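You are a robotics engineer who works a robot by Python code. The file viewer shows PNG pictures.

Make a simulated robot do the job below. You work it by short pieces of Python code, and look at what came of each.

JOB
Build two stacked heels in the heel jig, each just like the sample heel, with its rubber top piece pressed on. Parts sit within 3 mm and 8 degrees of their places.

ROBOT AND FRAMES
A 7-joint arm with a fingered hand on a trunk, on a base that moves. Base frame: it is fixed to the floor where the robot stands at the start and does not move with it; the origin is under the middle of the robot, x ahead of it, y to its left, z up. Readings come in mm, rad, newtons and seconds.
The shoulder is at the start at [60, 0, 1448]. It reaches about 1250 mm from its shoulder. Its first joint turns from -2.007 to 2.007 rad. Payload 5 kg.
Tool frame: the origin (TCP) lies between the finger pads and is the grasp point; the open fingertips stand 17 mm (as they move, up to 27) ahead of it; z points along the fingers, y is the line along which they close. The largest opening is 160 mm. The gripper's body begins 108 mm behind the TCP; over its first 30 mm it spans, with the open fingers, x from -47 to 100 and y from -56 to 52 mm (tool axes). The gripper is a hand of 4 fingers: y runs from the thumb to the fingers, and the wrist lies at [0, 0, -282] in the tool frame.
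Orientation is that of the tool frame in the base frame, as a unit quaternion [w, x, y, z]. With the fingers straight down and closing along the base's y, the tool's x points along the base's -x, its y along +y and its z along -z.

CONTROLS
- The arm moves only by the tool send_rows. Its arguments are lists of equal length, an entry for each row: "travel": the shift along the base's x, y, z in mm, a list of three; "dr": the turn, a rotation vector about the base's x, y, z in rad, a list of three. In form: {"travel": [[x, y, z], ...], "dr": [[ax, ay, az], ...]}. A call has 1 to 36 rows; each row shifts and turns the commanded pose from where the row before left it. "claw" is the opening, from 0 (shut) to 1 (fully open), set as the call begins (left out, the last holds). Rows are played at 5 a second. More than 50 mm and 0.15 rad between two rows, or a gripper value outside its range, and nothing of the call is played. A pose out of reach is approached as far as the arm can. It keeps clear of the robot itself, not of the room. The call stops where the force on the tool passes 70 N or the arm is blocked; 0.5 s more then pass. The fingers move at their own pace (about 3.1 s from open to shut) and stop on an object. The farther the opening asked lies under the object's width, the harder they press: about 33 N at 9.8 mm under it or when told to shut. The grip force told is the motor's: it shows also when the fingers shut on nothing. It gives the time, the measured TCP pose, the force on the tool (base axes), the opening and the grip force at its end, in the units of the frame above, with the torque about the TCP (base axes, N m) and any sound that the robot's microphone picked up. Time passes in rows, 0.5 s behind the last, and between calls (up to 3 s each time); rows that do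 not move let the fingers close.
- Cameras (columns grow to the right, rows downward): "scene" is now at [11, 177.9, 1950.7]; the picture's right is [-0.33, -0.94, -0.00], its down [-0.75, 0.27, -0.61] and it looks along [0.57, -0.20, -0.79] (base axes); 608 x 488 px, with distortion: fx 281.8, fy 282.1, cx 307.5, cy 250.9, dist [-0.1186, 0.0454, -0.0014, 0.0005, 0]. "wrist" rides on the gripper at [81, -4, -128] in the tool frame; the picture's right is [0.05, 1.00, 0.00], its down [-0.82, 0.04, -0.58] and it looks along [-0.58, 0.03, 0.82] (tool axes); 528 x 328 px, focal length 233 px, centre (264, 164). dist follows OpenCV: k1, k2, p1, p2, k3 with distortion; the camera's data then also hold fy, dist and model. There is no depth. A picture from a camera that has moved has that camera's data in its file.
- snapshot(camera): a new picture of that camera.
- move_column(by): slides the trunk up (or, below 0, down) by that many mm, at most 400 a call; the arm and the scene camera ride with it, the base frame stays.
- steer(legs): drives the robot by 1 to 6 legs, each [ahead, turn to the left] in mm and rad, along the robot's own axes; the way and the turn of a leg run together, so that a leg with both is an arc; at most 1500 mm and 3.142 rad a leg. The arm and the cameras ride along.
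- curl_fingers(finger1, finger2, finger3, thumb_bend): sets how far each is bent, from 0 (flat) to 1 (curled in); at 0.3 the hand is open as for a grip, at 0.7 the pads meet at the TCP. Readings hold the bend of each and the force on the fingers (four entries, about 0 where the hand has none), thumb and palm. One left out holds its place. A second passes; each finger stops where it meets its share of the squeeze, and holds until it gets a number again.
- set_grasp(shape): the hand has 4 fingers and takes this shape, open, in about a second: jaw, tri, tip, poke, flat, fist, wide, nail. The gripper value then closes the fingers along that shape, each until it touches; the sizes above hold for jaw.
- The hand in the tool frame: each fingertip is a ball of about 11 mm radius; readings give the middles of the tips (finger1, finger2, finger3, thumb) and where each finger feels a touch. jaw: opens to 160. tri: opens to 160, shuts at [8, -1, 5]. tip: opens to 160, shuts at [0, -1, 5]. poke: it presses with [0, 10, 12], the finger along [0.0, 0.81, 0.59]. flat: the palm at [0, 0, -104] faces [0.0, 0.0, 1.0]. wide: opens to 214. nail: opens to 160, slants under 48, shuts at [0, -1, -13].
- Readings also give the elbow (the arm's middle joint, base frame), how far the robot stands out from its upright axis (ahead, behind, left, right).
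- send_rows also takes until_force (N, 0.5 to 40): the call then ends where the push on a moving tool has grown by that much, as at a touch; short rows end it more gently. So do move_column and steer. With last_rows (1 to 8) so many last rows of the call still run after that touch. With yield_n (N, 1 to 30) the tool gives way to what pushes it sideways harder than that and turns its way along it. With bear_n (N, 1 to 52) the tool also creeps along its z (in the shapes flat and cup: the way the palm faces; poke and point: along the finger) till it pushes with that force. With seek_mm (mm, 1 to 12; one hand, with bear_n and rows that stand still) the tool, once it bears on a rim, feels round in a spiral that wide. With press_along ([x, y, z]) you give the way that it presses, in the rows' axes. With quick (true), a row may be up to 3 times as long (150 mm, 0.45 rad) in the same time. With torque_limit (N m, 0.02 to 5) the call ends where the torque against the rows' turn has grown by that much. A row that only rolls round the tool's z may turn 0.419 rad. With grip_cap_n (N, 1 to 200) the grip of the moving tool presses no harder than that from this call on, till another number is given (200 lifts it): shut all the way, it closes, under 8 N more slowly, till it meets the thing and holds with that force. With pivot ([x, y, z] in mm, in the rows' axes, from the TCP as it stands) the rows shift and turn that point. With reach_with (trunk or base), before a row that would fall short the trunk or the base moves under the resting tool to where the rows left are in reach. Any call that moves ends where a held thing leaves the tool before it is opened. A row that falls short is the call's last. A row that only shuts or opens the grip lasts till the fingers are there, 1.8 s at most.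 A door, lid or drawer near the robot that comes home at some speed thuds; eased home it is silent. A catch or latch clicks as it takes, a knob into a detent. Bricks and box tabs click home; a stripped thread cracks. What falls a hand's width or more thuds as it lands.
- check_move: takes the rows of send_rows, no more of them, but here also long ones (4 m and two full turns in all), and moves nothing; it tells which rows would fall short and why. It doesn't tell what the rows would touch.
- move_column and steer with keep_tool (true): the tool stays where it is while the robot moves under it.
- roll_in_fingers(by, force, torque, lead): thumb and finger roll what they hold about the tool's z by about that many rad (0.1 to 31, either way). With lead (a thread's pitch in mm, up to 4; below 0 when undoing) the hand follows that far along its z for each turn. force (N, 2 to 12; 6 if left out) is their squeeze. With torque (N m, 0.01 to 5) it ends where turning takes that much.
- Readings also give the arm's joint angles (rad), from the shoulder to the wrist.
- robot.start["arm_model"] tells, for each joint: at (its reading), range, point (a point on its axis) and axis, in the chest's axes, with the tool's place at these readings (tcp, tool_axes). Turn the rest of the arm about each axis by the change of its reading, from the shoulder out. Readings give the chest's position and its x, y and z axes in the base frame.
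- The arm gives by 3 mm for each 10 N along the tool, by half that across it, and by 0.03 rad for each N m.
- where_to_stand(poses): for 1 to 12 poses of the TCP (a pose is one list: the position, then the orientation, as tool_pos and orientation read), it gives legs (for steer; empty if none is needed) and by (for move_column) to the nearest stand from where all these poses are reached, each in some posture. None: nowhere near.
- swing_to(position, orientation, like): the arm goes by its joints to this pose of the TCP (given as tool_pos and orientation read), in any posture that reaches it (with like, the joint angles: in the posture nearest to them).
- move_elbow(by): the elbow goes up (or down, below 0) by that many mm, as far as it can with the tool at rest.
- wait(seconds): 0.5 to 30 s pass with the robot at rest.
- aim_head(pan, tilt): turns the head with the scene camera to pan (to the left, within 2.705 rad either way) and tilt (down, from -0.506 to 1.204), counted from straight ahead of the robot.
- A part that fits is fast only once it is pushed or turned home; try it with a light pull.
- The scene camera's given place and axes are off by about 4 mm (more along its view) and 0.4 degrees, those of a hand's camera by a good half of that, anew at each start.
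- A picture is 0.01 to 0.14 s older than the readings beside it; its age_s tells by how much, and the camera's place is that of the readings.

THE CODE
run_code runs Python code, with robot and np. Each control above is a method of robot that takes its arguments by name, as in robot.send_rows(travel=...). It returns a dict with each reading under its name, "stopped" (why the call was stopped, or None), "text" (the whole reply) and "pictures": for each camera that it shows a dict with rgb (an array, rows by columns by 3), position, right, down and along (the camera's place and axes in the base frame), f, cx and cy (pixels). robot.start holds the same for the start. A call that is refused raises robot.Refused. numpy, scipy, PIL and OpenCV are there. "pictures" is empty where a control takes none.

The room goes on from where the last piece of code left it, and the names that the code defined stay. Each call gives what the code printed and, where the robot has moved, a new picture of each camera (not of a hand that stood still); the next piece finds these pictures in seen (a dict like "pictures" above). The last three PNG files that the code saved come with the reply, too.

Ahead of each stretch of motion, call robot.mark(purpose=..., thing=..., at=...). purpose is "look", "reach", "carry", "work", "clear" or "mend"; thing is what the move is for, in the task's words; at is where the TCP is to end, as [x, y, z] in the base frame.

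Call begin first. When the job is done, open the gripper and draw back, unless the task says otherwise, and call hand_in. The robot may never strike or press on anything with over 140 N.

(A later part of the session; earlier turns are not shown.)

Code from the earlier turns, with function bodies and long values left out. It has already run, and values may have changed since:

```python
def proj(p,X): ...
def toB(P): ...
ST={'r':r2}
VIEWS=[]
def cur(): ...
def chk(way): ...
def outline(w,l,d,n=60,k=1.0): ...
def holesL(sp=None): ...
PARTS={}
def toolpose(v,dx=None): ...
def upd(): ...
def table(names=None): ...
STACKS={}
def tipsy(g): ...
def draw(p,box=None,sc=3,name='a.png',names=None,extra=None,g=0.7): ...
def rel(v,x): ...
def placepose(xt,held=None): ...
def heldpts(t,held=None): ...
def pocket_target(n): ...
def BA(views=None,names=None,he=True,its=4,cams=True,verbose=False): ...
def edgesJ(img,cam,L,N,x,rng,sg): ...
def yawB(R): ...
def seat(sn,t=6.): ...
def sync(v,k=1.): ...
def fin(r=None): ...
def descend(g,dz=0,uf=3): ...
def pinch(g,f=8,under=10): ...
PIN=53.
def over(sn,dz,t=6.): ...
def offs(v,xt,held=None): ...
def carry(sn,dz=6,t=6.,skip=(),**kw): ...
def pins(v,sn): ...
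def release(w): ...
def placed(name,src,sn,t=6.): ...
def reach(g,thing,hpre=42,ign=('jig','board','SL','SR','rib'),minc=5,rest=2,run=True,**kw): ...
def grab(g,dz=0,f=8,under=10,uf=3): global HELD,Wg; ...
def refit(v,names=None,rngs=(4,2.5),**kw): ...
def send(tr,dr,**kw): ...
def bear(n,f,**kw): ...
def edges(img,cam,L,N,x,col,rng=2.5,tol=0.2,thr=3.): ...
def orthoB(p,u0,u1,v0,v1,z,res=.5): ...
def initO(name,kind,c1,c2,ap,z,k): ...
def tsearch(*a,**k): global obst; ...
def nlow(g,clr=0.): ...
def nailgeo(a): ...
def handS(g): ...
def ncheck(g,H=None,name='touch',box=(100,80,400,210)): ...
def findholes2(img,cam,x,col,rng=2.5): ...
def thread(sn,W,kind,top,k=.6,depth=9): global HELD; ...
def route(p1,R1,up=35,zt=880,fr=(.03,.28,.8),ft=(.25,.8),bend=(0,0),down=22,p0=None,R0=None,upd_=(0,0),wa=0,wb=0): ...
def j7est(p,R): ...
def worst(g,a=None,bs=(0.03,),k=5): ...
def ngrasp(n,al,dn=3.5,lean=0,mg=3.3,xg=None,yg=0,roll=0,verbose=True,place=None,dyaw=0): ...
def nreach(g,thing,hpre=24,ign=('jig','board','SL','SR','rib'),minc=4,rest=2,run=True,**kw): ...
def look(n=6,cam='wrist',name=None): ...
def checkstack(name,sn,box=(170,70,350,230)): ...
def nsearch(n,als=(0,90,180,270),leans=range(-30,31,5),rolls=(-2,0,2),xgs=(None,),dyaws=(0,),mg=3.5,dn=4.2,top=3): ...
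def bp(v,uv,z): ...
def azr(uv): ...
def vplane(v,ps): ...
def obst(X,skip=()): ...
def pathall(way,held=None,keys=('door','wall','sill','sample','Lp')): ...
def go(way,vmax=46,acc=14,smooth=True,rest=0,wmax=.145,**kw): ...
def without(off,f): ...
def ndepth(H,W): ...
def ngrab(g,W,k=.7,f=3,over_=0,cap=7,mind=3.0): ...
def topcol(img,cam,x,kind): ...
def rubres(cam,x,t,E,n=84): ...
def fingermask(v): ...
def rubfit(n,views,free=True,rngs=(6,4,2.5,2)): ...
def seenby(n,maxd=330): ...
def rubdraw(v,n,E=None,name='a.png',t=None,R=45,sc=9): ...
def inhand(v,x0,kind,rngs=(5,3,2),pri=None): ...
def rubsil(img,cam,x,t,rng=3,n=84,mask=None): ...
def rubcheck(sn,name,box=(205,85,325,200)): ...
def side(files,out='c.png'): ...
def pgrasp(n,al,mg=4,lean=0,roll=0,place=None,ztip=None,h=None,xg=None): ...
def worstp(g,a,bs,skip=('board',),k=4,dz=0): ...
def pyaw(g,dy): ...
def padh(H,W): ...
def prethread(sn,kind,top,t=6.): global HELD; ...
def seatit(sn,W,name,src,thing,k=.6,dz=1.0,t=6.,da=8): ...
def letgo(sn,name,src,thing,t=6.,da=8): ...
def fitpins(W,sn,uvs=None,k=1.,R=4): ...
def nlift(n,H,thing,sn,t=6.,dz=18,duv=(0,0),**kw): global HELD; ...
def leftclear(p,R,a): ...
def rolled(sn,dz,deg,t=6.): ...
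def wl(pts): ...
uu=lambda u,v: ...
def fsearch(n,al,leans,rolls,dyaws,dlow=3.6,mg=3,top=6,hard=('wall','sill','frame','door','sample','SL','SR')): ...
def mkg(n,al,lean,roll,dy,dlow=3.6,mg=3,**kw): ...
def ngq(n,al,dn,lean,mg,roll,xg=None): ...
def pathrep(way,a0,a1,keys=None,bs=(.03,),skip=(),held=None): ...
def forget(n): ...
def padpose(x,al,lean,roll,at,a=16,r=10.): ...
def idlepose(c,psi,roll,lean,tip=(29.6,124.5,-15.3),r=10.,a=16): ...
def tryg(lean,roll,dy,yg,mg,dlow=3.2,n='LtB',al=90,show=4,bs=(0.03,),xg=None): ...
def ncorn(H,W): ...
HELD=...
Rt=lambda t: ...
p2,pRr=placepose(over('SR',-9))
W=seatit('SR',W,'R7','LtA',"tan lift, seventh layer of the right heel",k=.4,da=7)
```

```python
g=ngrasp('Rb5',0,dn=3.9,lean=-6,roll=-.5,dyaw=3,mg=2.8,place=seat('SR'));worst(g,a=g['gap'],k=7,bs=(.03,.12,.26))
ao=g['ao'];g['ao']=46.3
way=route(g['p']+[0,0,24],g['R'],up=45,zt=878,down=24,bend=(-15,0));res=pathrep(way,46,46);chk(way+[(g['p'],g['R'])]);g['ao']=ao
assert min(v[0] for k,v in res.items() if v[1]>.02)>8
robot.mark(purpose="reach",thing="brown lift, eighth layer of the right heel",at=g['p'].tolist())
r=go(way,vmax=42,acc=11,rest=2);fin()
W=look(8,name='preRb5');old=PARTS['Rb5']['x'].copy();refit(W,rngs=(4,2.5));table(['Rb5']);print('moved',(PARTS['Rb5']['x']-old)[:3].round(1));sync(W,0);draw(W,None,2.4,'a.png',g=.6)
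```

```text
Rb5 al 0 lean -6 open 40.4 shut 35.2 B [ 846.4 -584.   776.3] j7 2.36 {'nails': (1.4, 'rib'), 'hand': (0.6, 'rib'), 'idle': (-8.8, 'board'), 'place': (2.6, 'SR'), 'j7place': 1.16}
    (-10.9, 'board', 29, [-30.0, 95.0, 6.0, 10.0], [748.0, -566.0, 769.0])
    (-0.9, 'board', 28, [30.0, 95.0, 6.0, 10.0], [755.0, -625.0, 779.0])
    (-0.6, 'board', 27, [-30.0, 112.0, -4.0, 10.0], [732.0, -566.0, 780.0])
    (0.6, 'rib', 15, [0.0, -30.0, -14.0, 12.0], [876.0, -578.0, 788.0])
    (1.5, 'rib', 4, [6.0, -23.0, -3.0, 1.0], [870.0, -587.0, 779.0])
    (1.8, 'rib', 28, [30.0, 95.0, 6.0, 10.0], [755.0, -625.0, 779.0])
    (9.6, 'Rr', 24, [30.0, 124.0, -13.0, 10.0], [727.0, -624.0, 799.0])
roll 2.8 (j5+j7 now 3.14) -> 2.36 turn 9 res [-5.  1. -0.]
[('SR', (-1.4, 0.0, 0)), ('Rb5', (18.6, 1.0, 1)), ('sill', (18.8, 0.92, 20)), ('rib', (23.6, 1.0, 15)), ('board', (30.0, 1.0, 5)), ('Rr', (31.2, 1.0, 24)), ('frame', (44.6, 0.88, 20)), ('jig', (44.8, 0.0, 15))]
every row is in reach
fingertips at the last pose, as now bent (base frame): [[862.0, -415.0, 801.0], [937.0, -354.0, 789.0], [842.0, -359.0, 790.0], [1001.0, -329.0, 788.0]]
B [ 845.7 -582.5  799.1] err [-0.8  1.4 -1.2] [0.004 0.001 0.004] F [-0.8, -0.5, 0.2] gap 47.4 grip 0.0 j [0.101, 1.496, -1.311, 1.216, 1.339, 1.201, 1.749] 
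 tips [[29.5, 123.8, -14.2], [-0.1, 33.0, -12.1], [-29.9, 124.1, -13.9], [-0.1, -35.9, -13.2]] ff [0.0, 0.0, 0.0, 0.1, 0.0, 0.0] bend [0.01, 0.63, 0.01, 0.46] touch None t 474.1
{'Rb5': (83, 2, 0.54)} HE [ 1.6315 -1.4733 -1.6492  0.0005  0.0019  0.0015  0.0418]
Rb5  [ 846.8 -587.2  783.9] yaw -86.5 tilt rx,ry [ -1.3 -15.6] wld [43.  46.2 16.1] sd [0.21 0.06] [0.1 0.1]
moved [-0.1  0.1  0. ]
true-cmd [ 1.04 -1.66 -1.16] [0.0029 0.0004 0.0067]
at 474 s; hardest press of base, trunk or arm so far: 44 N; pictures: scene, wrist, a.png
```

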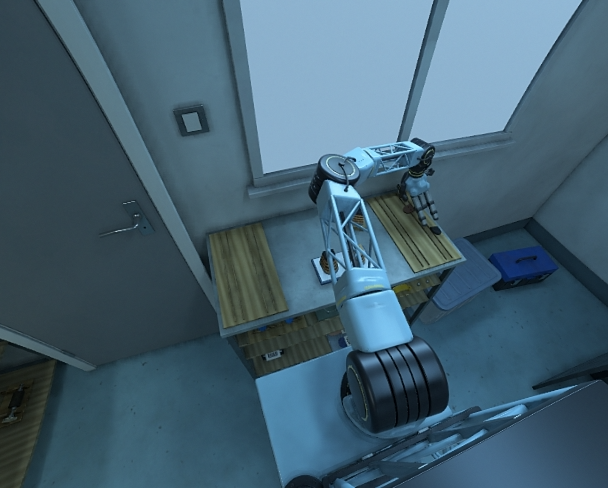

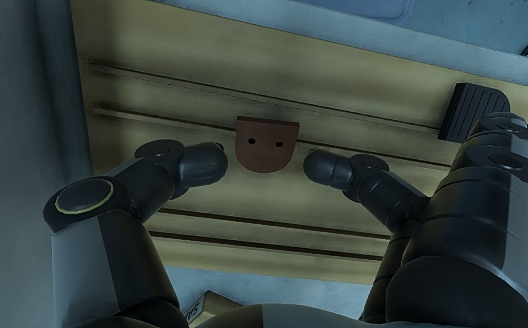

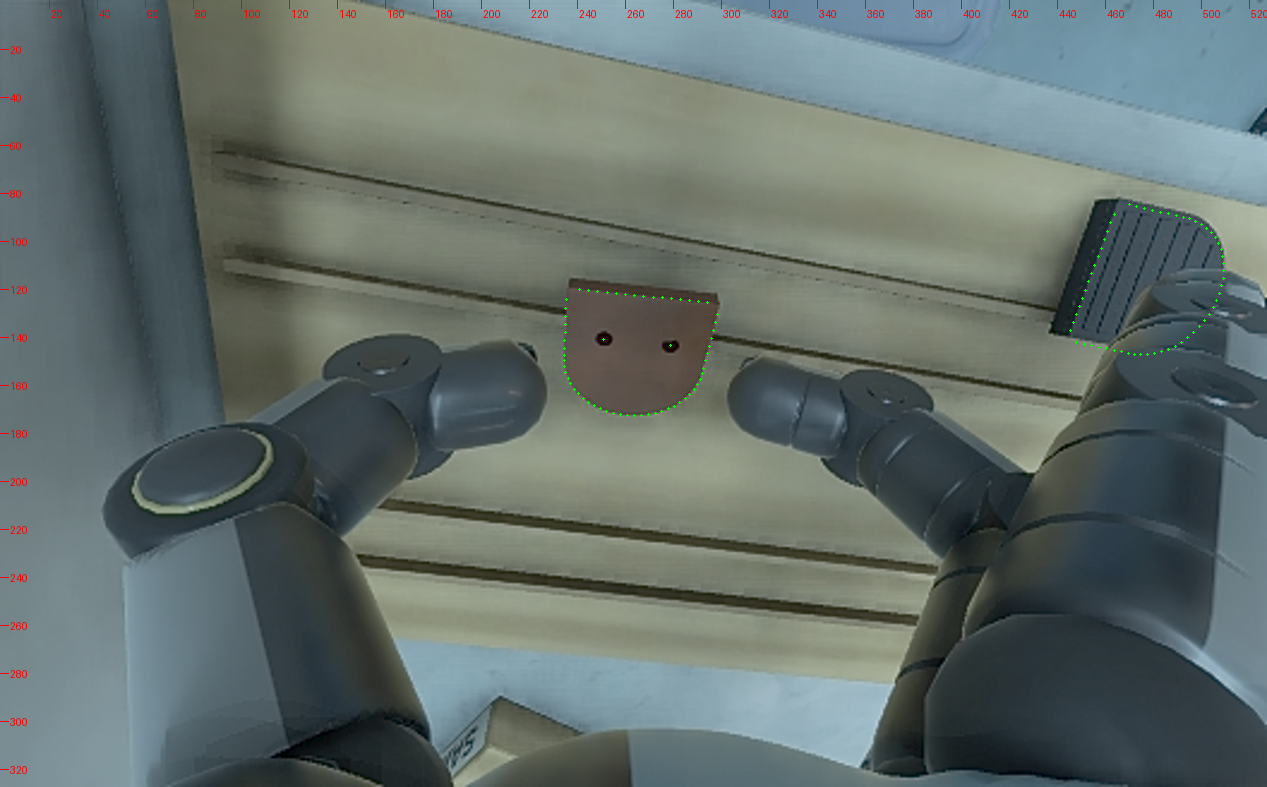

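```python
sync(W,.75);r=go([(g['p']-[0,0,.3],g['R'])],vmax=4.5,acc=3,until_force=2,claw=41.5/160);fin()
W,H=ncheck(g)
if W['nd'][:,0].min()>2.8 and W['nd'][:,1].min()>.5:
    r=bear(7,2.5,claw=g['ask']/160,grip_cap_n=7)
    W,H=ncheck(g,H,name='grip');padh(H,W)
```

```text
true-cmd [ 1.04 -1.66 -1.16] [0.0029 0.0004 0.0067]
B [ 846.5 -581.8  775.2] err [ 0.1  2.2 -0.8] [-0.002  0.002 -0.005] F [0.1, -0.8, -0.2] gap 41.2 grip 0.1 j [0.103, 1.518, -1.292, 1.208, 1.342, 1.171, 1.77] 
 tips [[29.6, 125.3, -15.4], [-0.4, 31.1, -13.0], [-30.0, 116.6, -8.5], [0.0, -34.5, -12.7]] ff [0.1, 0.1, 0.0, 0.0, 0.1, 0.0] bend [0.02, 0.64, 0.07, 0.5] touch None t 475.7
inhand p [ 4.12  2.06 -7.05] yaw,rx,ry [-4.1  1.2 -0.3] chg [-2.4  1.1  0.7] [ 0.5  5.5 -1.3] n 74 2 rms 0.44 sd [0.23 0.06 0.36] [0.3 0.4 0.3] holes [[252.71, 151.84, 2.38], [284.34, 154.58, 2.47]]
finger nail depth 3.0 edge gap 1.5 at [ -2.5 -23. ] pad centre h 6.6
thumb nail depth 6.0 edge gap 6.2 at [-6.1 27.7] pad centre h 4.9
B [ 844.8 -582.1  775.9] err [-1.7  1.9  0. ] [-0.005  0.001 -0.004] F [0.3, 0.7, 2.5] gap 35.5 grip 5.3 j [0.101, 1.518, -1.293, 1.21, 1.34, 1.173, 1.77] 
 tips [[30.1, 105.8, -2.0], [-0.2, 28.0, -11.7], [-29.9, 110.1, -3.2], [0.5, -30.8, -13.5]] ff [0.0, 4.2, 0.6, 0.0, 4.0, 0.0] bend [0.18, 0.66, 0.13, 0.51] touch [None, [3.8, 21.6, -4.6], [-32.1, 109.7, 7.2], [-2.9, -21.6, -3.6]] t 477.7
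 stopped None
inhand p [ 4.22 -0.05 -6.55] yaw,rx,ry [-2.2  0.8 -4.9] chg [ 0.1 -2.1  0.5] [-0.3 -4.6  1.9] n 61 2 rms 0.47 sd [0.29 0.08 0.45] [0.3 0.4 0.3] holes [[249.32, 151.34, 2.51], [281.17, 153.58, 2.48]]
finger nail depth 3.6 edge gap 0.4 at [ -3.7 -21.9] pad centre h 5.8
thumb nail depth 4.0 edge gap 0.6 at [-5.4 22.1] pad centre h 6.9
finger pad centre h 5.8 gap -1.2 at [ -2.9 -28.1]
thumb pad centre h 6.9 gap -0.5 at [-4.3 30.7]
at 478 s; hardest press of base, trunk or arm so far: 44 N; pictures: scene, wrist, a.png
```

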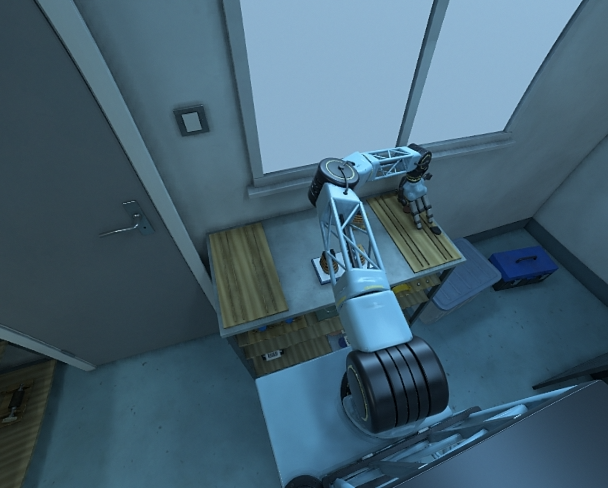

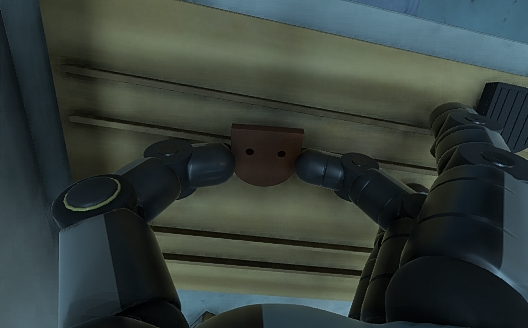

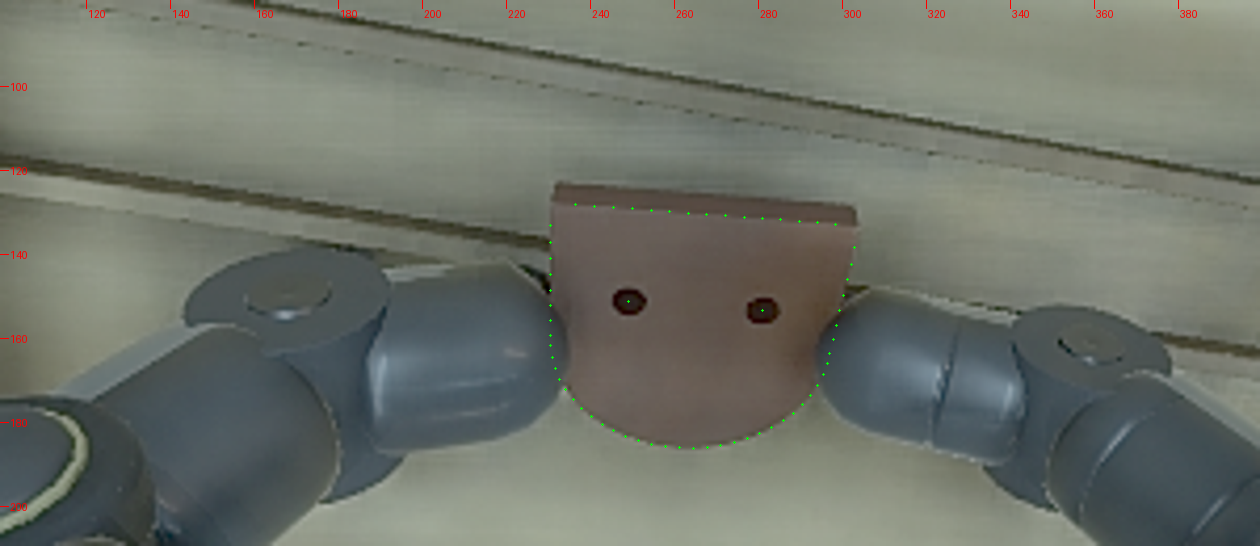

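```python
W=nlift('Rb5',H,"brown lift, eighth layer of the right heel",'SR',dz=18)
assert W['nd'][:,0].min()>1.2 and ST['r']['grip_force']>5
sync(W,.5);way,pc=carry('SR',dz=6,up=45,zt=888,upd_=(-15,0),bend=(-15,0))
res=pathrep(way,40,40,held=heldpts(6),bs=(.03,.27));chk(way)
pp,pRr=placepose(seat('SR'));print('place clear',leftclear(pp,pRr,36),leftclear(pp,pRr,44))
assert min(v[0] for k,v in res.items() if v[1]>.02)>8
r=go(way,vmax=36,acc=9,rest=2);fin()
W=prethread('SR','brown',['R7'])
```

```text
B [ 846.  -581.5  792.4] err [-0.5  2.5 -1.5] [-0.004  0.003 -0.004] F [0.7, -0.1, -0.8] gap 34.5 grip 7.7 j [0.099, 1.496, -1.297, 1.216, 1.325, 1.182, 1.766] 
 tips [[30.2, 95.3, 3.9], [-0.2, 28.0, -11.7], [-30.4, 107.4, -1.2], [0.1, -29.9, -14.5]] ff [0.0, 5.8, 0.1, 0.0, 5.8, 0.1] bend [0.26, 0.66, 0.15, 0.51] touch [None, [3.5, 22.2, -1.6], None, [-2.7, -21.0, -2.5]] t 479.1
inhand p [ 4.38  0.5  -5.63] yaw,rx,ry [-0.7  1.8 -4.1] chg [0.2 0.6 0.9] [1.1 0.8 1.5] n 60 2 rms 0.4 sd [0.27 0.08 0.44] [0.3 0.4 0.3] holes [[250.29, 150.9, 2.5], [281.8, 152.07, 2.54]]
finger nail depth 2.3 edge gap -0.3 at [ -4.3 -21.3] pad centre h 7.2
thumb nail depth 2.6 edge gap 0.3 at [-4.8 21.8] pad centre h 8.2
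true-cmd [-0.13  2.56 -0.95] [-0.0044  0.0025 -0.0049]
roll 2.36 (j5+j7 now 3.09) -> 1.2 turn 82 res [13.  4.  0.]
[('board', (8.5, 0.0)), ('rib', (9.5, 0.0)), ('SR', (10.5, 1.0)), ('Rr', (24.6, 0.0))] 14
[('board', (5.9, 0.0, 27)), ('rib', (8.5, 0.0, 27)), ('SR', (10.5, 1.0, 111)), ('Rr', (24.6, 0.0, 24)), ('SL', (26.1, 1.0, 17)), ('sill', (31.2, 0.08, 20))]
every row is in reach
fingertips at the last pose, as now bent (base frame): [[774.0, -136.0, 841.0], [730.0, -77.0, 857.0], [719.0, -162.0, 850.0], [717.0, -21.0, 857.0]]
place clear (18.6, [0.0, -58.0, -36.0, 18.0]) (16.0, [0.0, -61.0, -36.0, 18.0])
B [ 685.2 -236.1  844.1] err [-0.3  0.7 -0.4] [ 0.002  0.006 -0.004] F [0.4, 0.5, -0.6] gap 34.4 grip 7.0 j [-0.508, 1.11, -1.194, 2.105, 1.225, 1.023, 0.201] 
 tips [[29.1, 94.8, 5.0], [-0.2, 28.0, -11.7], [-29.9, 107.9, -1.1], [0.1, -29.9, -14.5]] ff [0.1, 5.5, 0.0, 0.0, 5.4, 0.1] bend [0.27, 0.66, 0.15, 0.51] touch [None, [4.3, 21.5, -2.7], None, [-1.1, -21.2, -2.1]] t 483.2
inhand p [ 4.19  0.52 -5.18] yaw,rx,ry [-0.7  2.  -4.2] chg [-0.2  0.   0.4] [ 0.2 -0.1  0. ] n 53 2 rms 0.23 sd [0.33 0.07 0.53] [0.3 0.4 0.4] holes [[250.2, 150.83, 2.45], [281.82, 151.87, 2.53]]
{'J': (42, 0, 0.31), 'JL': (22, 0, 0.32)} HE [ 1.636  -1.4731 -1.6492  0.0005  0.0019  0.0015  0.05  ]
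part vs target [-1.19  0.92  5.04] rot(part axes) [ 0.43  0.23 -0.27]
true-cmd [-0.99  0.99 -0.5 ] [ 0.0034  0.0058 -0.005 ]
at 483 s; hardest press of base, trunk or arm so far: 44 N; pictures: scene, wrist, a.png
```

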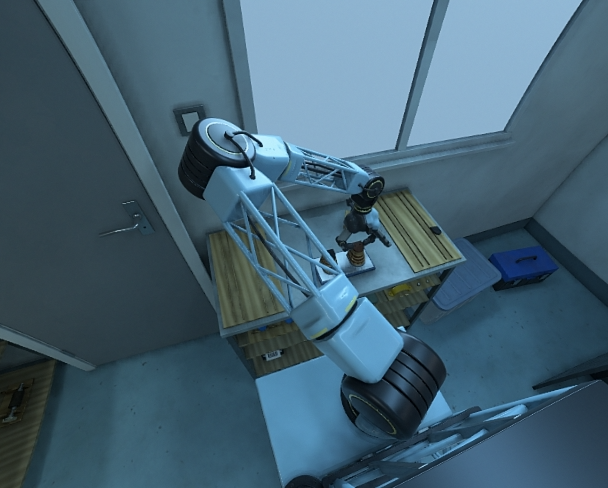

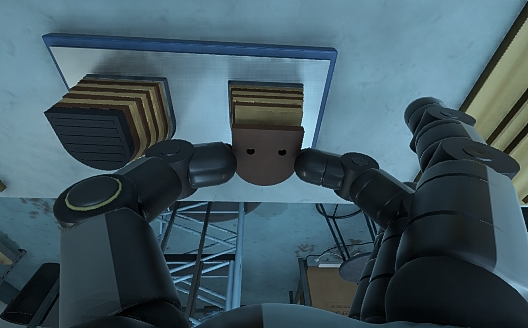

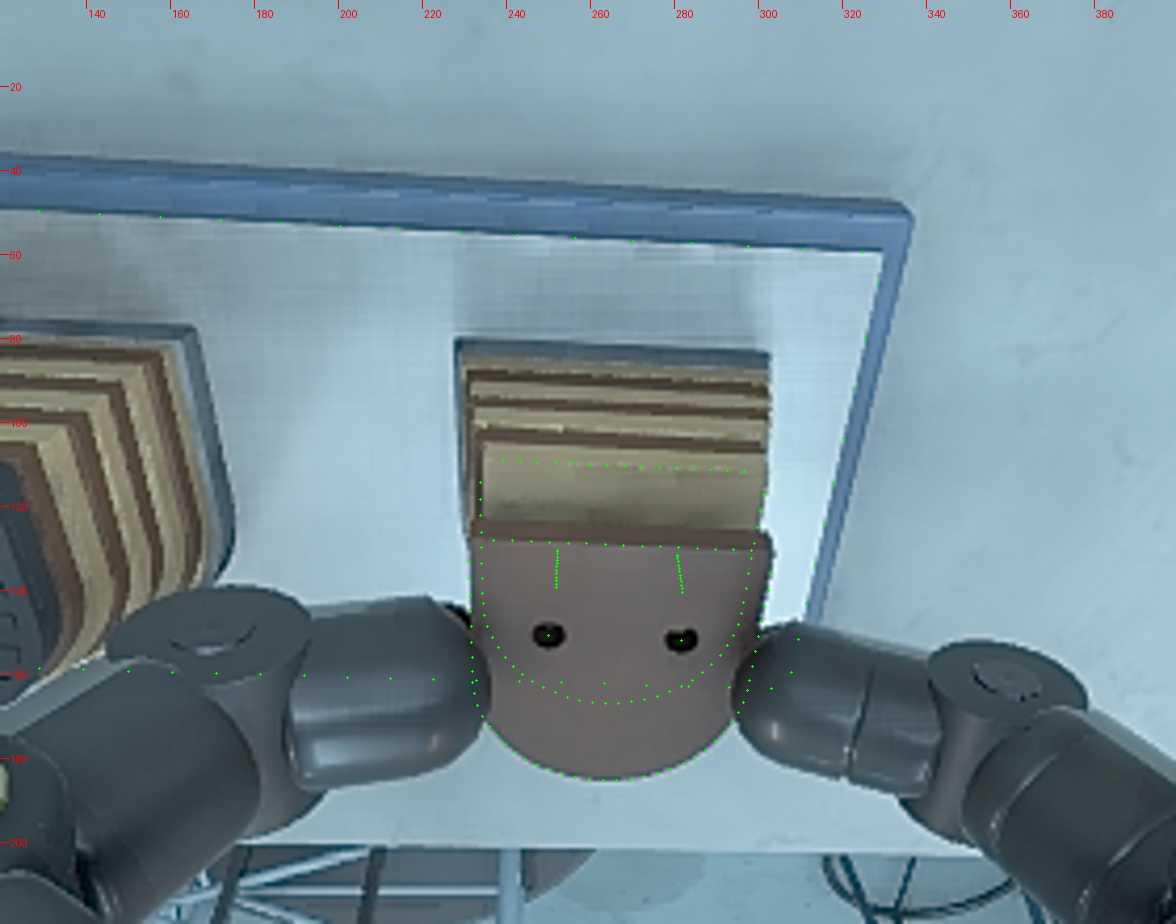

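```python
print(PIN)
robot.mark(purpose="carry",thing="brown lift, eighth layer of the right heel",at=placepose(seat('SR'))[0].tolist())
W=thread('SR',W,'brown',['R7'],k=.6,depth=8)
```

```text
53.0
true-cmd [-0.99  0.99 -0.5 ] [ 0.0034  0.0058 -0.005 ]
B [ 685.2 -237.2  830.7] err [-0.6 -0.3 -0.2] [ 0.004 -0.002  0.004] F [0.4, 1.2, -0.3] gap 34.4 grip 7.3 j [-0.501, 1.134, -1.18, 2.105, 1.267, 1.014, 0.173] 
 tips [[29.1, 94.8, 5.0], [-0.2, 28.0, -11.7], [-29.9, 107.9, -1.1], [0.1, -29.9, -14.5]] ff [0.0, 5.5, 0.0, 0.0, 5.4, 0.0] bend [0.27, 0.66, 0.15, 0.51] touch [None, [4.1, 21.9, -1.6], None, [-0.6, -21.9, -1.9]] t 484.9
stopped None
Traceback (most recent call last):
  File "code93", line 9, in thread
    W=look(8,name='thrc');upd();H2=inhand(W,HELD,kind,rngs=(3,2),pri=[1.5,1.5,1.5,.04,.06,.04]);refit(W,names=['J','JR' if sn=='SL' else 'JL'],rngs=(3,2));offs(W,over(sn,0));sync(W,0)
                                   ~~~~~~^^^^^^^^^^^^^^^^^^^^^^^^^^^^^^^^^^^^^^^^^^^^^^^^^^^^^^
  File "code144", line 4, in inhand
    if kind!='rub':return _inhand0(v,x0,kind,rngs,pri)
                          ~~~~~~~~^^^^^^^^^^^^^^^^^^^^
  File "code92", line 32, in inhand
    E=edges(img,cam,L,N,x,col,rng,tol=.3 if kind=='rub' else .25)
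  File "code62", line 18, in edges
    if np.linalg.norm(cin-col)>tol*np.linalg.norm(col)+4:continue
                      ~~~^~~~
TypeError: unsupported operand type(s) for -: 'float' and 'NoneType'
at 485 s; hardest press of base, trunk or arm so far: 44 N; pictures: scene, wrist
```

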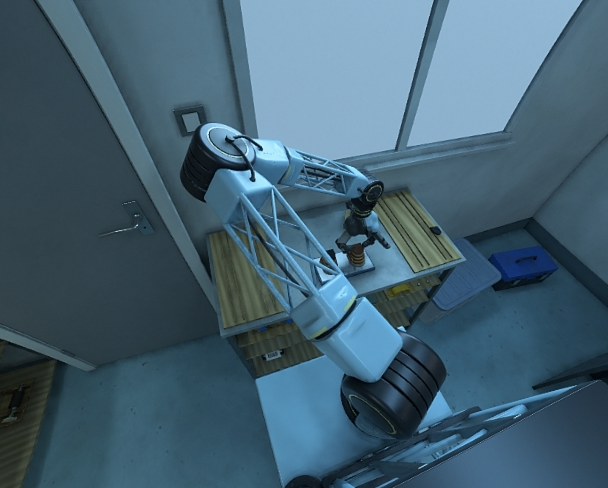

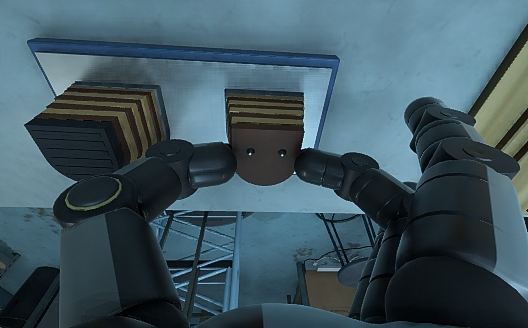

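```python
W=look(8,name='thrc');upd();refit(W,names=['J','JL'],rngs=(3,2));offs(W,over('SR',0));sync(W,0)
p,R=toolpose(W);L=outline(*HELD[2])[0];hp=proj(W['cam'],p+R.apply(HELD[0]+HELD[1].apply(np.vstack([L,holesL()]))))
draw(W,(200,70,330,200),7,'a.png',g=.55,extra=[hp,pins(W,'SR')],names=['J'])
```

```text
{'J': (39, 0, 0.27), 'JL': (23, 0, 0.36)} HE [ 1.6458 -1.4687 -1.6492  0.0005  0.0019  0.0015  0.0589]
part vs target [ 0.09 -0.44 -8.27] rot(part axes) [ 0.26 -0.25  0.17]
true-cmd [ 0.11 -0.43 -0.29] [ 0.0053 -0.0033  0.003 ]
at 485 s; hardest press of base, trunk or arm so far: 44 N; pictures: a.png
```

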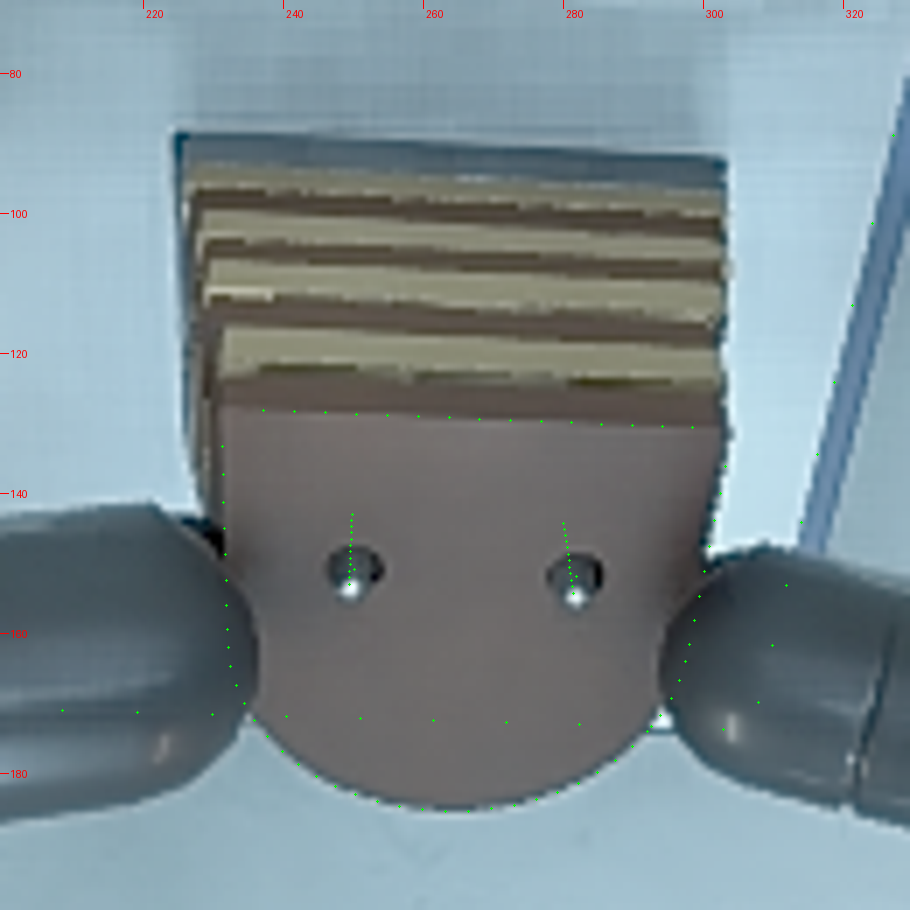

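```python
sync(W,.4);ps,pRr=placepose(seat('SR'))
r=go([(ps+[0,0,.6],pRr)],vmax=2.5,acc=2.5,until_force=3);fin();print('above seat',toB(cur()[0]-ps).round(1))
W=letgo('SR','R8','Rb5',"brown lift, eighth layer of the right heel",da=6)
fitpins(W,'SR',k=0);print(STACKS['SR'][1])
```

```text
true-cmd [ 0.11 -0.43 -0.29] [ 0.0053 -0.0033  0.003 ]
B [ 686.3 -236.6  828.6] err [0.6 0.2 0.1] [-0.003 -0.005  0.005] F [0.0, 0.1, 0.0] gap 34.4 grip 6.1 j [-0.504, 1.14, -1.178, 2.105, 1.267, 1.007, 0.176] 
 tips [[29.1, 94.8, 5.0], [-0.2, 28.0, -11.7], [-29.9, 107.9, -1.1], [0.1, -29.9, -14.5]] ff [0.0, 5.4, 0.1, 0.0, 5.4, 0.1] bend [0.27, 0.66, 0.15, 0.51] touch [None, [4.1, 21.9, -1.8], None, [-0.7, -21.1, -2.3]] t 485.4
above seat [0.6 0.2 0.7]
B [ 686.2 -236.8  828.8] err [0.4 0.  0.1] [-0.003 -0.005  0.005] F [-0.2, 0.1, 0.5] gap 39.2 grip 0.0 j [-0.504, 1.14, -1.18, 2.105, 1.267, 1.007, 0.176] 
 tips [[29.9, 125.1, -14.9], [-0.3, 30.4, -12.5], [-29.7, 122.8, -13.3], [-0.8, -33.3, -14.7]] ff [0.0, 0.1, 0.0, 0.0, 0.0, 0.0] bend [0.01, 0.64, 0.02, 0.5] touch None t 487.0
{'J': (38, 0, 0.31), 'JL': (18, 0, 0.34)} HE [ 1.6464 -1.4665 -1.6492  0.0005  0.0019  0.0015  0.0605]
true-cmd [ 0.21 -0.24  0.04] [-0.0042 -0.0044  0.0037]
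seat holes at [[249.9, 150.3], [281.4, 151.4]]
pins seen [[282.1, 156.9], [249.8, 155.9]] pred [[282.1, 156.2], [249.8, 155.1]] shift [-0.59 -0.01  0.  ] 0.01 res [-0.3  0.   0.3 -0.   0. ] -> [ 690.31 -237.3   784.81]
48.0
at 487 s; hardest press of base, trunk or arm so far: 44 N; pictures: scene, wrist, a.png
```

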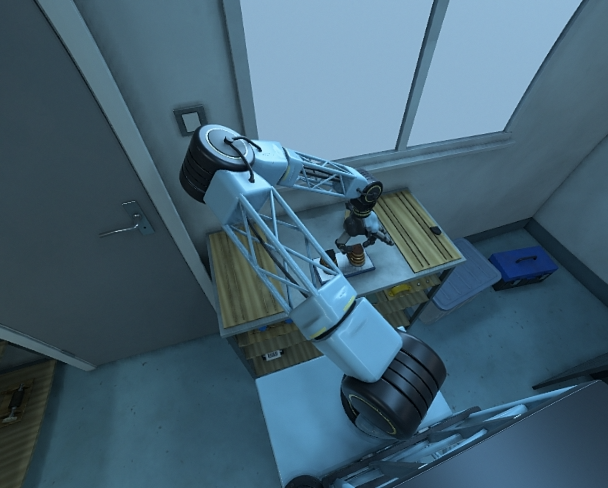

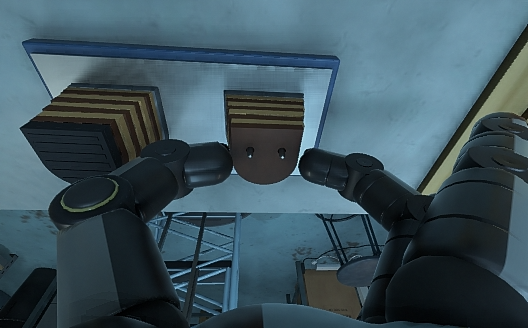

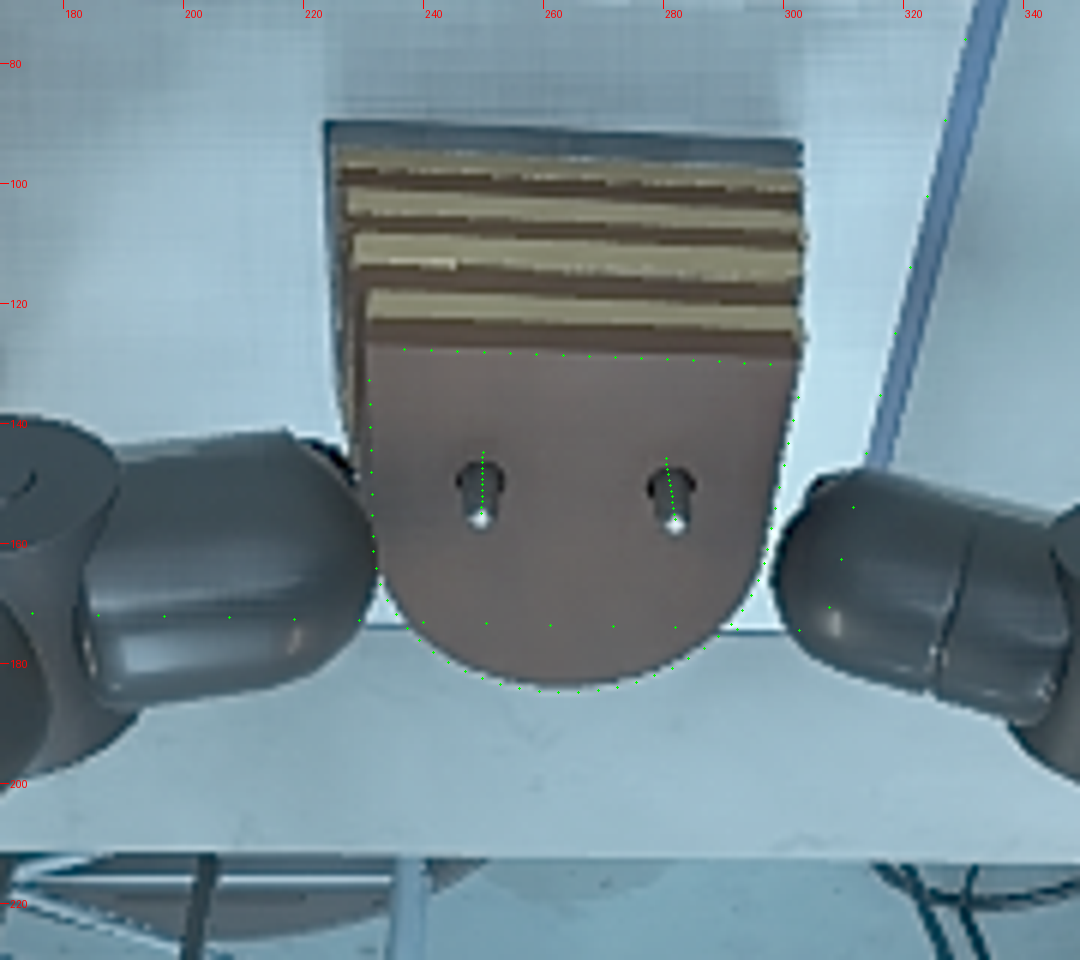

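```python
fitpins(W,'SR',k=.3);Wr8=W
vs=[v for v in VIEWS if v['name'] in('preRb5',)];upd();x,t,Es=rubfit('Rr',vs,free=False);rubdraw(vs[-1],'Rr')
g=ngrasp('Rr',0,dn=5,xg=-2,mg=3.3,place=seat('SR',7.5));worst(g,k=8,bs=(.03,.26));print('wrist',toB(g['p']+g['R'].apply([0,0,-282])))
way=route(g['p']+[0,0,24],g['R'],up=40,zt=876,down=24,upd_=(0,-3));res=pathrep(way,40,40);chk(way+[(g['p'],g['R'])])
```

```text
pins seen [[282.1, 156.9], [249.8, 155.9]] pred [[282.1, 156.2], [249.8, 155.1]] shift [-0.59 -0.01  0.  ] 0.01 res [-0.3  0.   0.3 -0.   0. ] -> [ 690.14 -237.3   784.81]
Rr   [ 700.6 -628.4  781.3] yaw -1.7 tilt rx,ry [11.3  0.3] wld [41.1 43.6 16. ] sd [0.27 0.17] [0.2 0.2]
 t 7.5 sd [3.658 1.143 4.225 0.011 0.029 0.032 0.02  0.02  0.02 ] [('preRb5', 33, np.float64(0.23))]
Rr al 0 lean 0 open 39.5 shut 33.3 B [ 698.6 -626.9  773.9] j7 0.67 {'nails': (0.8, 'board'), 'hand': (-0.7, 'board'), 'idle': (0.1, 'board'), 'place': (2.8, 'SR'), 'j7place': 1.18}
    (-0.7, 'board', 6, [0.0, 30.0, -12.0, 10.0], [698.0, -659.0, 779.0])
    (0.8, 'board', 0, [0.0, 24.0, -2.0, 1.0], [698.0, -651.0, 771.0])
    (0.8, 'board', 2, [5.0, 25.0, -3.0, 1.0], [703.0, -652.0, 772.0])
    (4.4, 'rib', 1, [0.0, -24.0, -2.0, 1.0], [699.0, -604.0, 781.0])
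    (5.3, 'rib', 4, [6.0, -25.0, -3.0, 1.0], [706.0, -603.0, 781.0])
    (5.4, 'rib', 5, [-6.0, -25.0, -3.0, 1.0], [693.0, -603.0, 782.0])
    (144.5, 'sill', 72, [81.0, -4.0, -135.0, 28.0], [780.0, -653.0, 907.0])
    (160.4, 'frame', 72, [81.0, -4.0, -135.0, 28.0], [780.0, -653.0, 907.0])
wrist [ 698.22285321 -683.82398259 1050.07717257]
roll 1.2 (j5+j7 now 1.44) -> 0.67 turn 0 res [14. -1. -1.]
[('SR', (-0.1, 0.0, 0)), ('Rr', (17.2, 1.0, 0)), ('SL', (17.2, 0.0, 18)), ('board', (23.2, 1.0, 6)), ('rib', (27.7, 1.0, 1))]
every row is in reach
fingertips at the last pose, as now bent (base frame): [[895.0, -540.0, 764.0], [844.0, -455.0, 780.0], [836.0, -551.0, 762.0], [830.0, -396.0, 794.0]]
at 487 s; hardest press of base, trunk or arm so far: 44 N; pictures: scene, wrist, a.png
```

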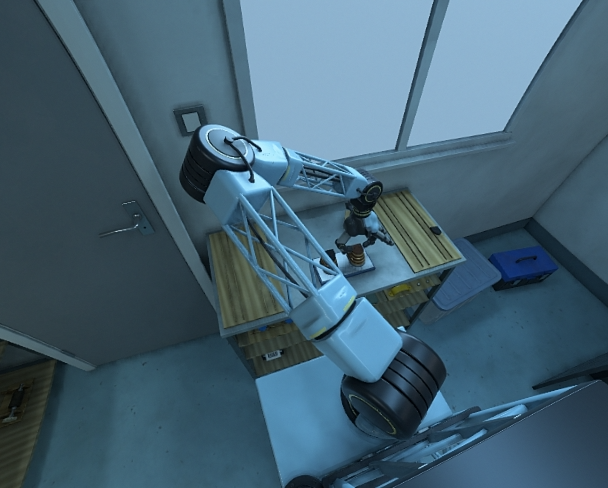

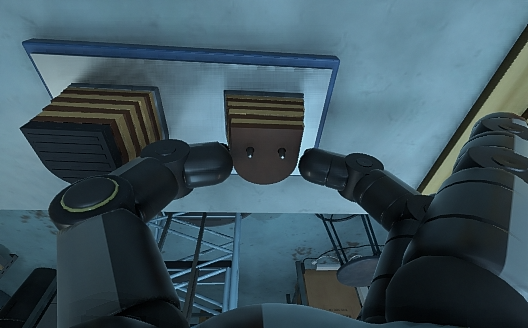

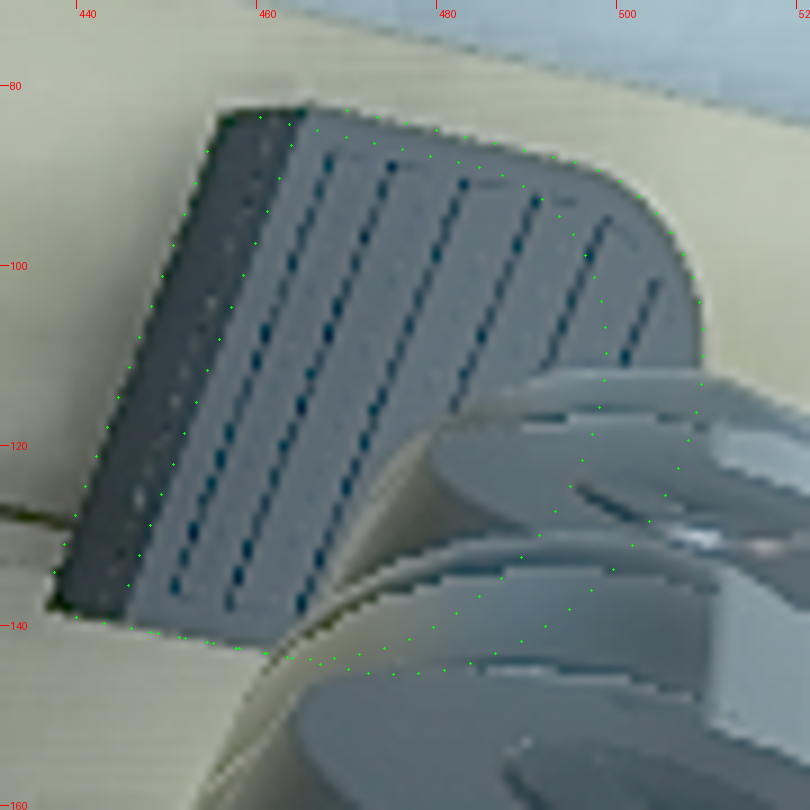

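```python
robot.mark(purpose="reach",thing="rubber top piece of the right heel",at=g['p'].tolist())
r=go(way,vmax=42,acc=11,rest=2);fin()
W=look(8,name='preRr');refit(W,rngs=(4,2.5));x,t,Es=rubfit('Rr',[W],free=False);sync(W,0);rubdraw(W,'Rr',R=60,sc=8)
```

```text
B [ 699.3 -626.9  797.8] err [ 0.7 -0.  -0.1] [-0.001 -0.002  0.001] F [-0.2, 0.4, -0.5] gap 39.3 grip 0.0 j [0.414, 1.351, -1.056, 1.225, 1.175, 1.384, 0.091] 
 tips [[29.9, 125.1, -14.9], [-0.5, 31.2, -12.3], [-30.3, 123.5, -15.0], [-0.8, -33.3, -14.7]] ff [0.0, 0.1, 0.0, 0.1, 0.0, 0.0] bend [0.01, 0.64, 0.01, 0.5] touch None t 490.5
{} HE [ 1.6464 -1.4665 -1.6492  0.0005  0.0019  0.0015  0.0605]
Rr   [ 697.9 -626.7  781.1] yaw -2.0 tilt rx,ry [12.5  0.3] wld [41.1 43.6 16. ] sd [0.27 0.17] [0.2 0.2]
 t 7.5 sd [0.195 0.075 0.37  0.005 0.011 0.009 0.02  0.02  0.02 ] [('preRr', 77, np.float64(0.26))]
true-cmd [-0.3   0.69  0.05] [-0.0011 -0.0007  0.001 ]
at 491 s; hardest press of base, trunk or arm so far: 44 N; pictures: scene, wrist, a.png
```

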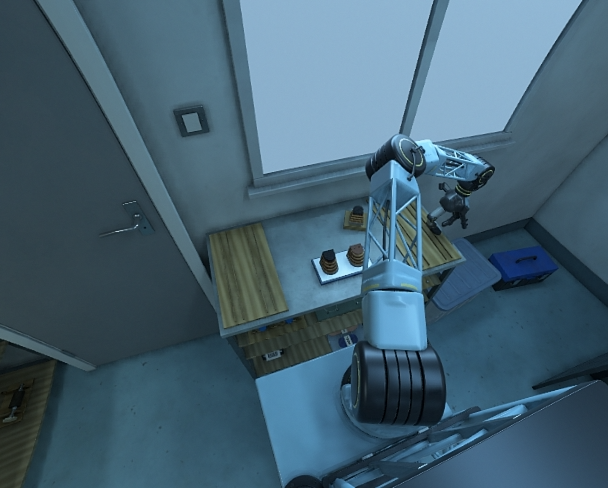

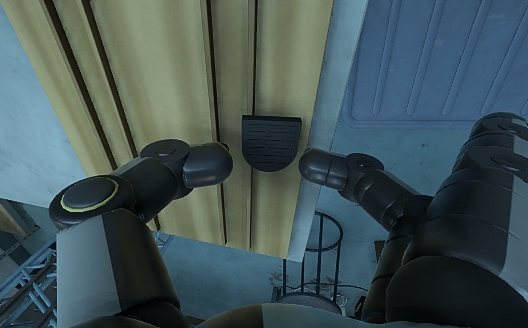

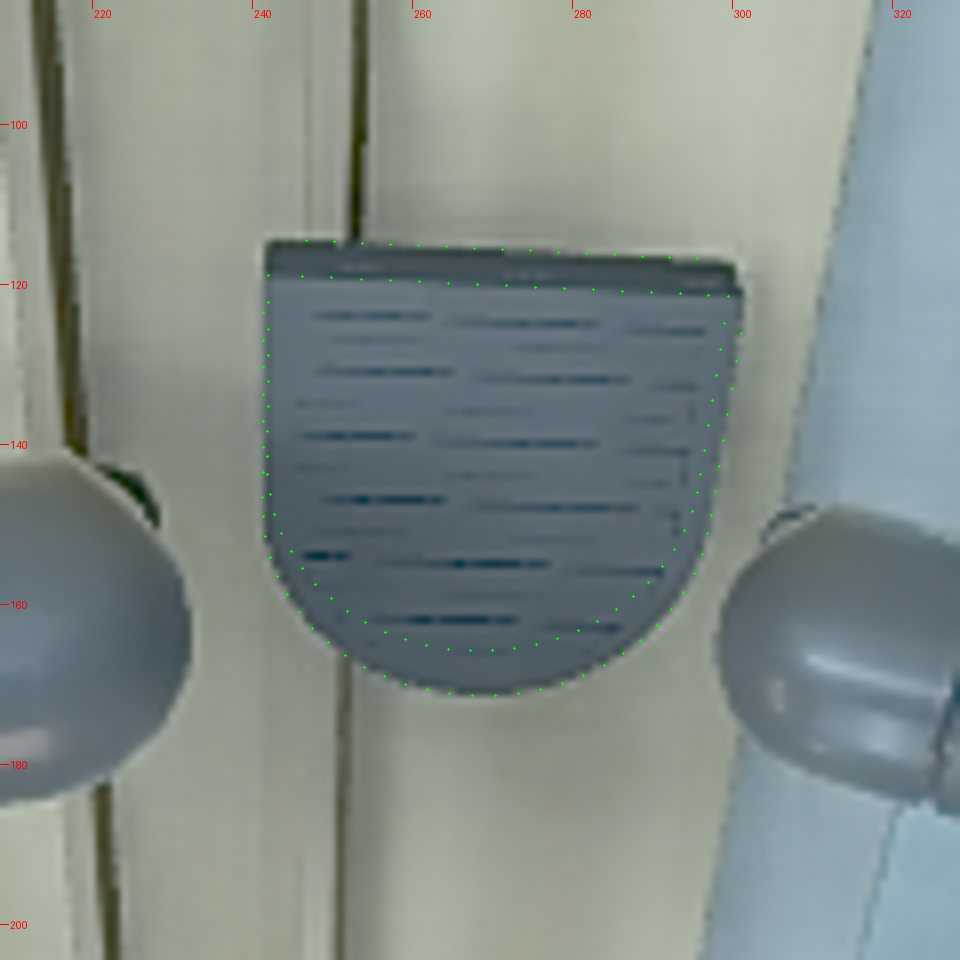

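```python
PARTS['Rr']['x'][4]=np.radians(12.0)
g=ngrasp('Rr',0,dn=5,xg=-2,mg=3.3,place=seat('SR',7.5))
sync(W,.65);r=go([(g['p']-[0,0,.3],g['R'])],vmax=4.5,acc=3,until_force=2);fin()
W,H=ncheck(g)
```

```text
Rr al 0 lean 0 open 39.5 shut 33.3 B [ 696.  -625.   773.7] j7 0.67 {'nails': (0.3, 'board'), 'hand': (-1.3, 'board'), 'idle': (-0.5, 'board'), 'place': (2.8, 'SR'), 'j7place': 1.18}
true-cmd [-0.3   0.69  0.05] [-0.0011 -0.0007  0.001 ]
B [ 695.8 -625.5  774.6] err [-0.1 -0.4  1.2] [-0.005 -0.003 -0.004] F [0.6, -0.1, -0.1] gap 39.3 grip 0.0 j [0.426, 1.372, -1.03, 1.22, 1.183, 1.363, 0.093] 
 tips [[29.9, 125.1, -14.9], [-0.1, 29.7, -12.0], [-30.3, 123.5, -15.0], [-0.8, -33.3, -14.7]] ff [0.1, 0.2, 0.1, 0.0, 0.1, 0.1] bend [0.01, 0.64, 0.01, 0.5] touch None t 492.3
inhand p [ 1.92 -0.03 -7.71] yaw,rx,ry [ 0.1 -0.   0.2] chg [ 0.2 -0.7 -0.8] [ 0.1  0.1 -0.1] n 60 rms 0.4 sd [0.25 0.14 0.46] [0.4 0.7 0.6]
finger nail depth 5.1 edge gap 2.9 at [ -2.  -23.4] pad centre h 4.3
thumb nail depth 4.1 edge gap 4.3 at [-1.9 24.9] pad centre h 7.0
at 492 s; hardest press of base, trunk or arm so far: 44 N; pictures: scene, wrist, a.png
```

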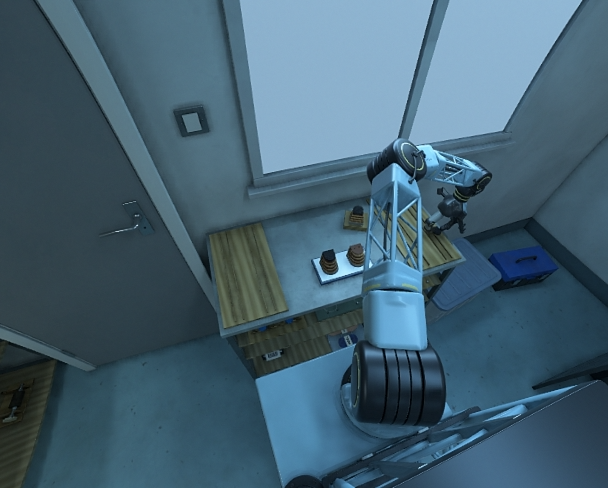

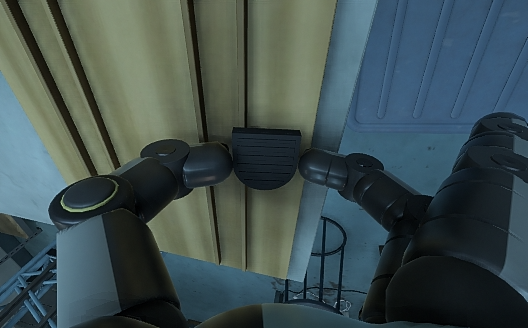

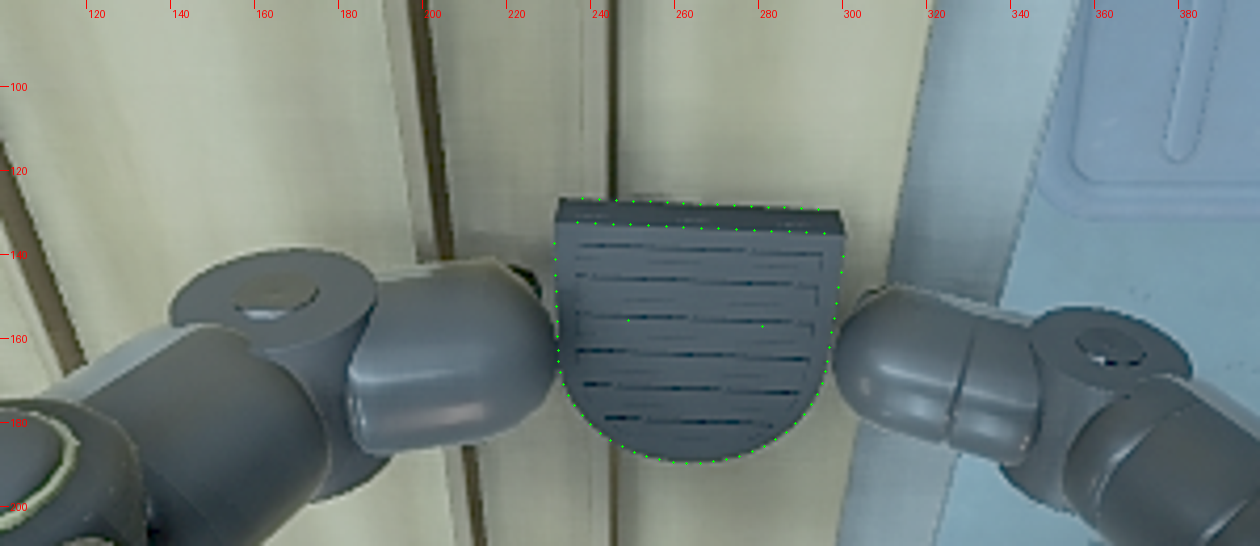

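```python
r=bear(7,2,claw=g['ask']/160,grip_cap_n=7)
W,H=ncheck(g,H,name='grip');padh(H,W)
```

```text
B [ 695.8 -625.7  774.8] err [-0.2 -0.6  0. ] [-0.006 -0.001 -0.002] F [-0.5, -1.1, 3.2] gap 34.4 grip 4.7 j [0.428, 1.372, -1.028, 1.22, 1.183, 1.361, 0.093] 
 tips [[30.9, 106.0, -2.6], [0.7, 26.6, -11.3], [-29.7, 110.3, -2.9], [0.2, -30.5, -13.3]] ff [0.0, 4.8, 0.1, 0.1, 4.0, 0.1] bend [0.18, 0.67, 0.13, 0.51] touch [None, [-0.5, 20.0, -6.8], None, [0.2, -21.5, -7.3]] t 494.5
 stopped None
inhand p [ 2.15  0.41 -7.52] yaw,rx,ry [-0.3  0.9  0.4] chg [0.2 0.4 0.2] [ 0.9  0.2 -0.5] n 52 rms 0.63 sd [0.32 0.23 0.62] [0.5 0.9 0.7]
finger nail depth 5.3 edge gap -0.6 at [ -2.  -19.9] pad centre h 4.2
thumb nail depth 5.7 edge gap 1.8 at [-2.2 22.4] pad centre h 5.3
finger pad centre h 4.2 gap -3.0 at [ -1.3 -26.1]
thumb pad centre h 5.3 gap -0.3 at [-2.2 31. ]
at 495 s; hardest press of base, trunk or arm so far: 44 N; pictures: scene, wrist, a.png
```

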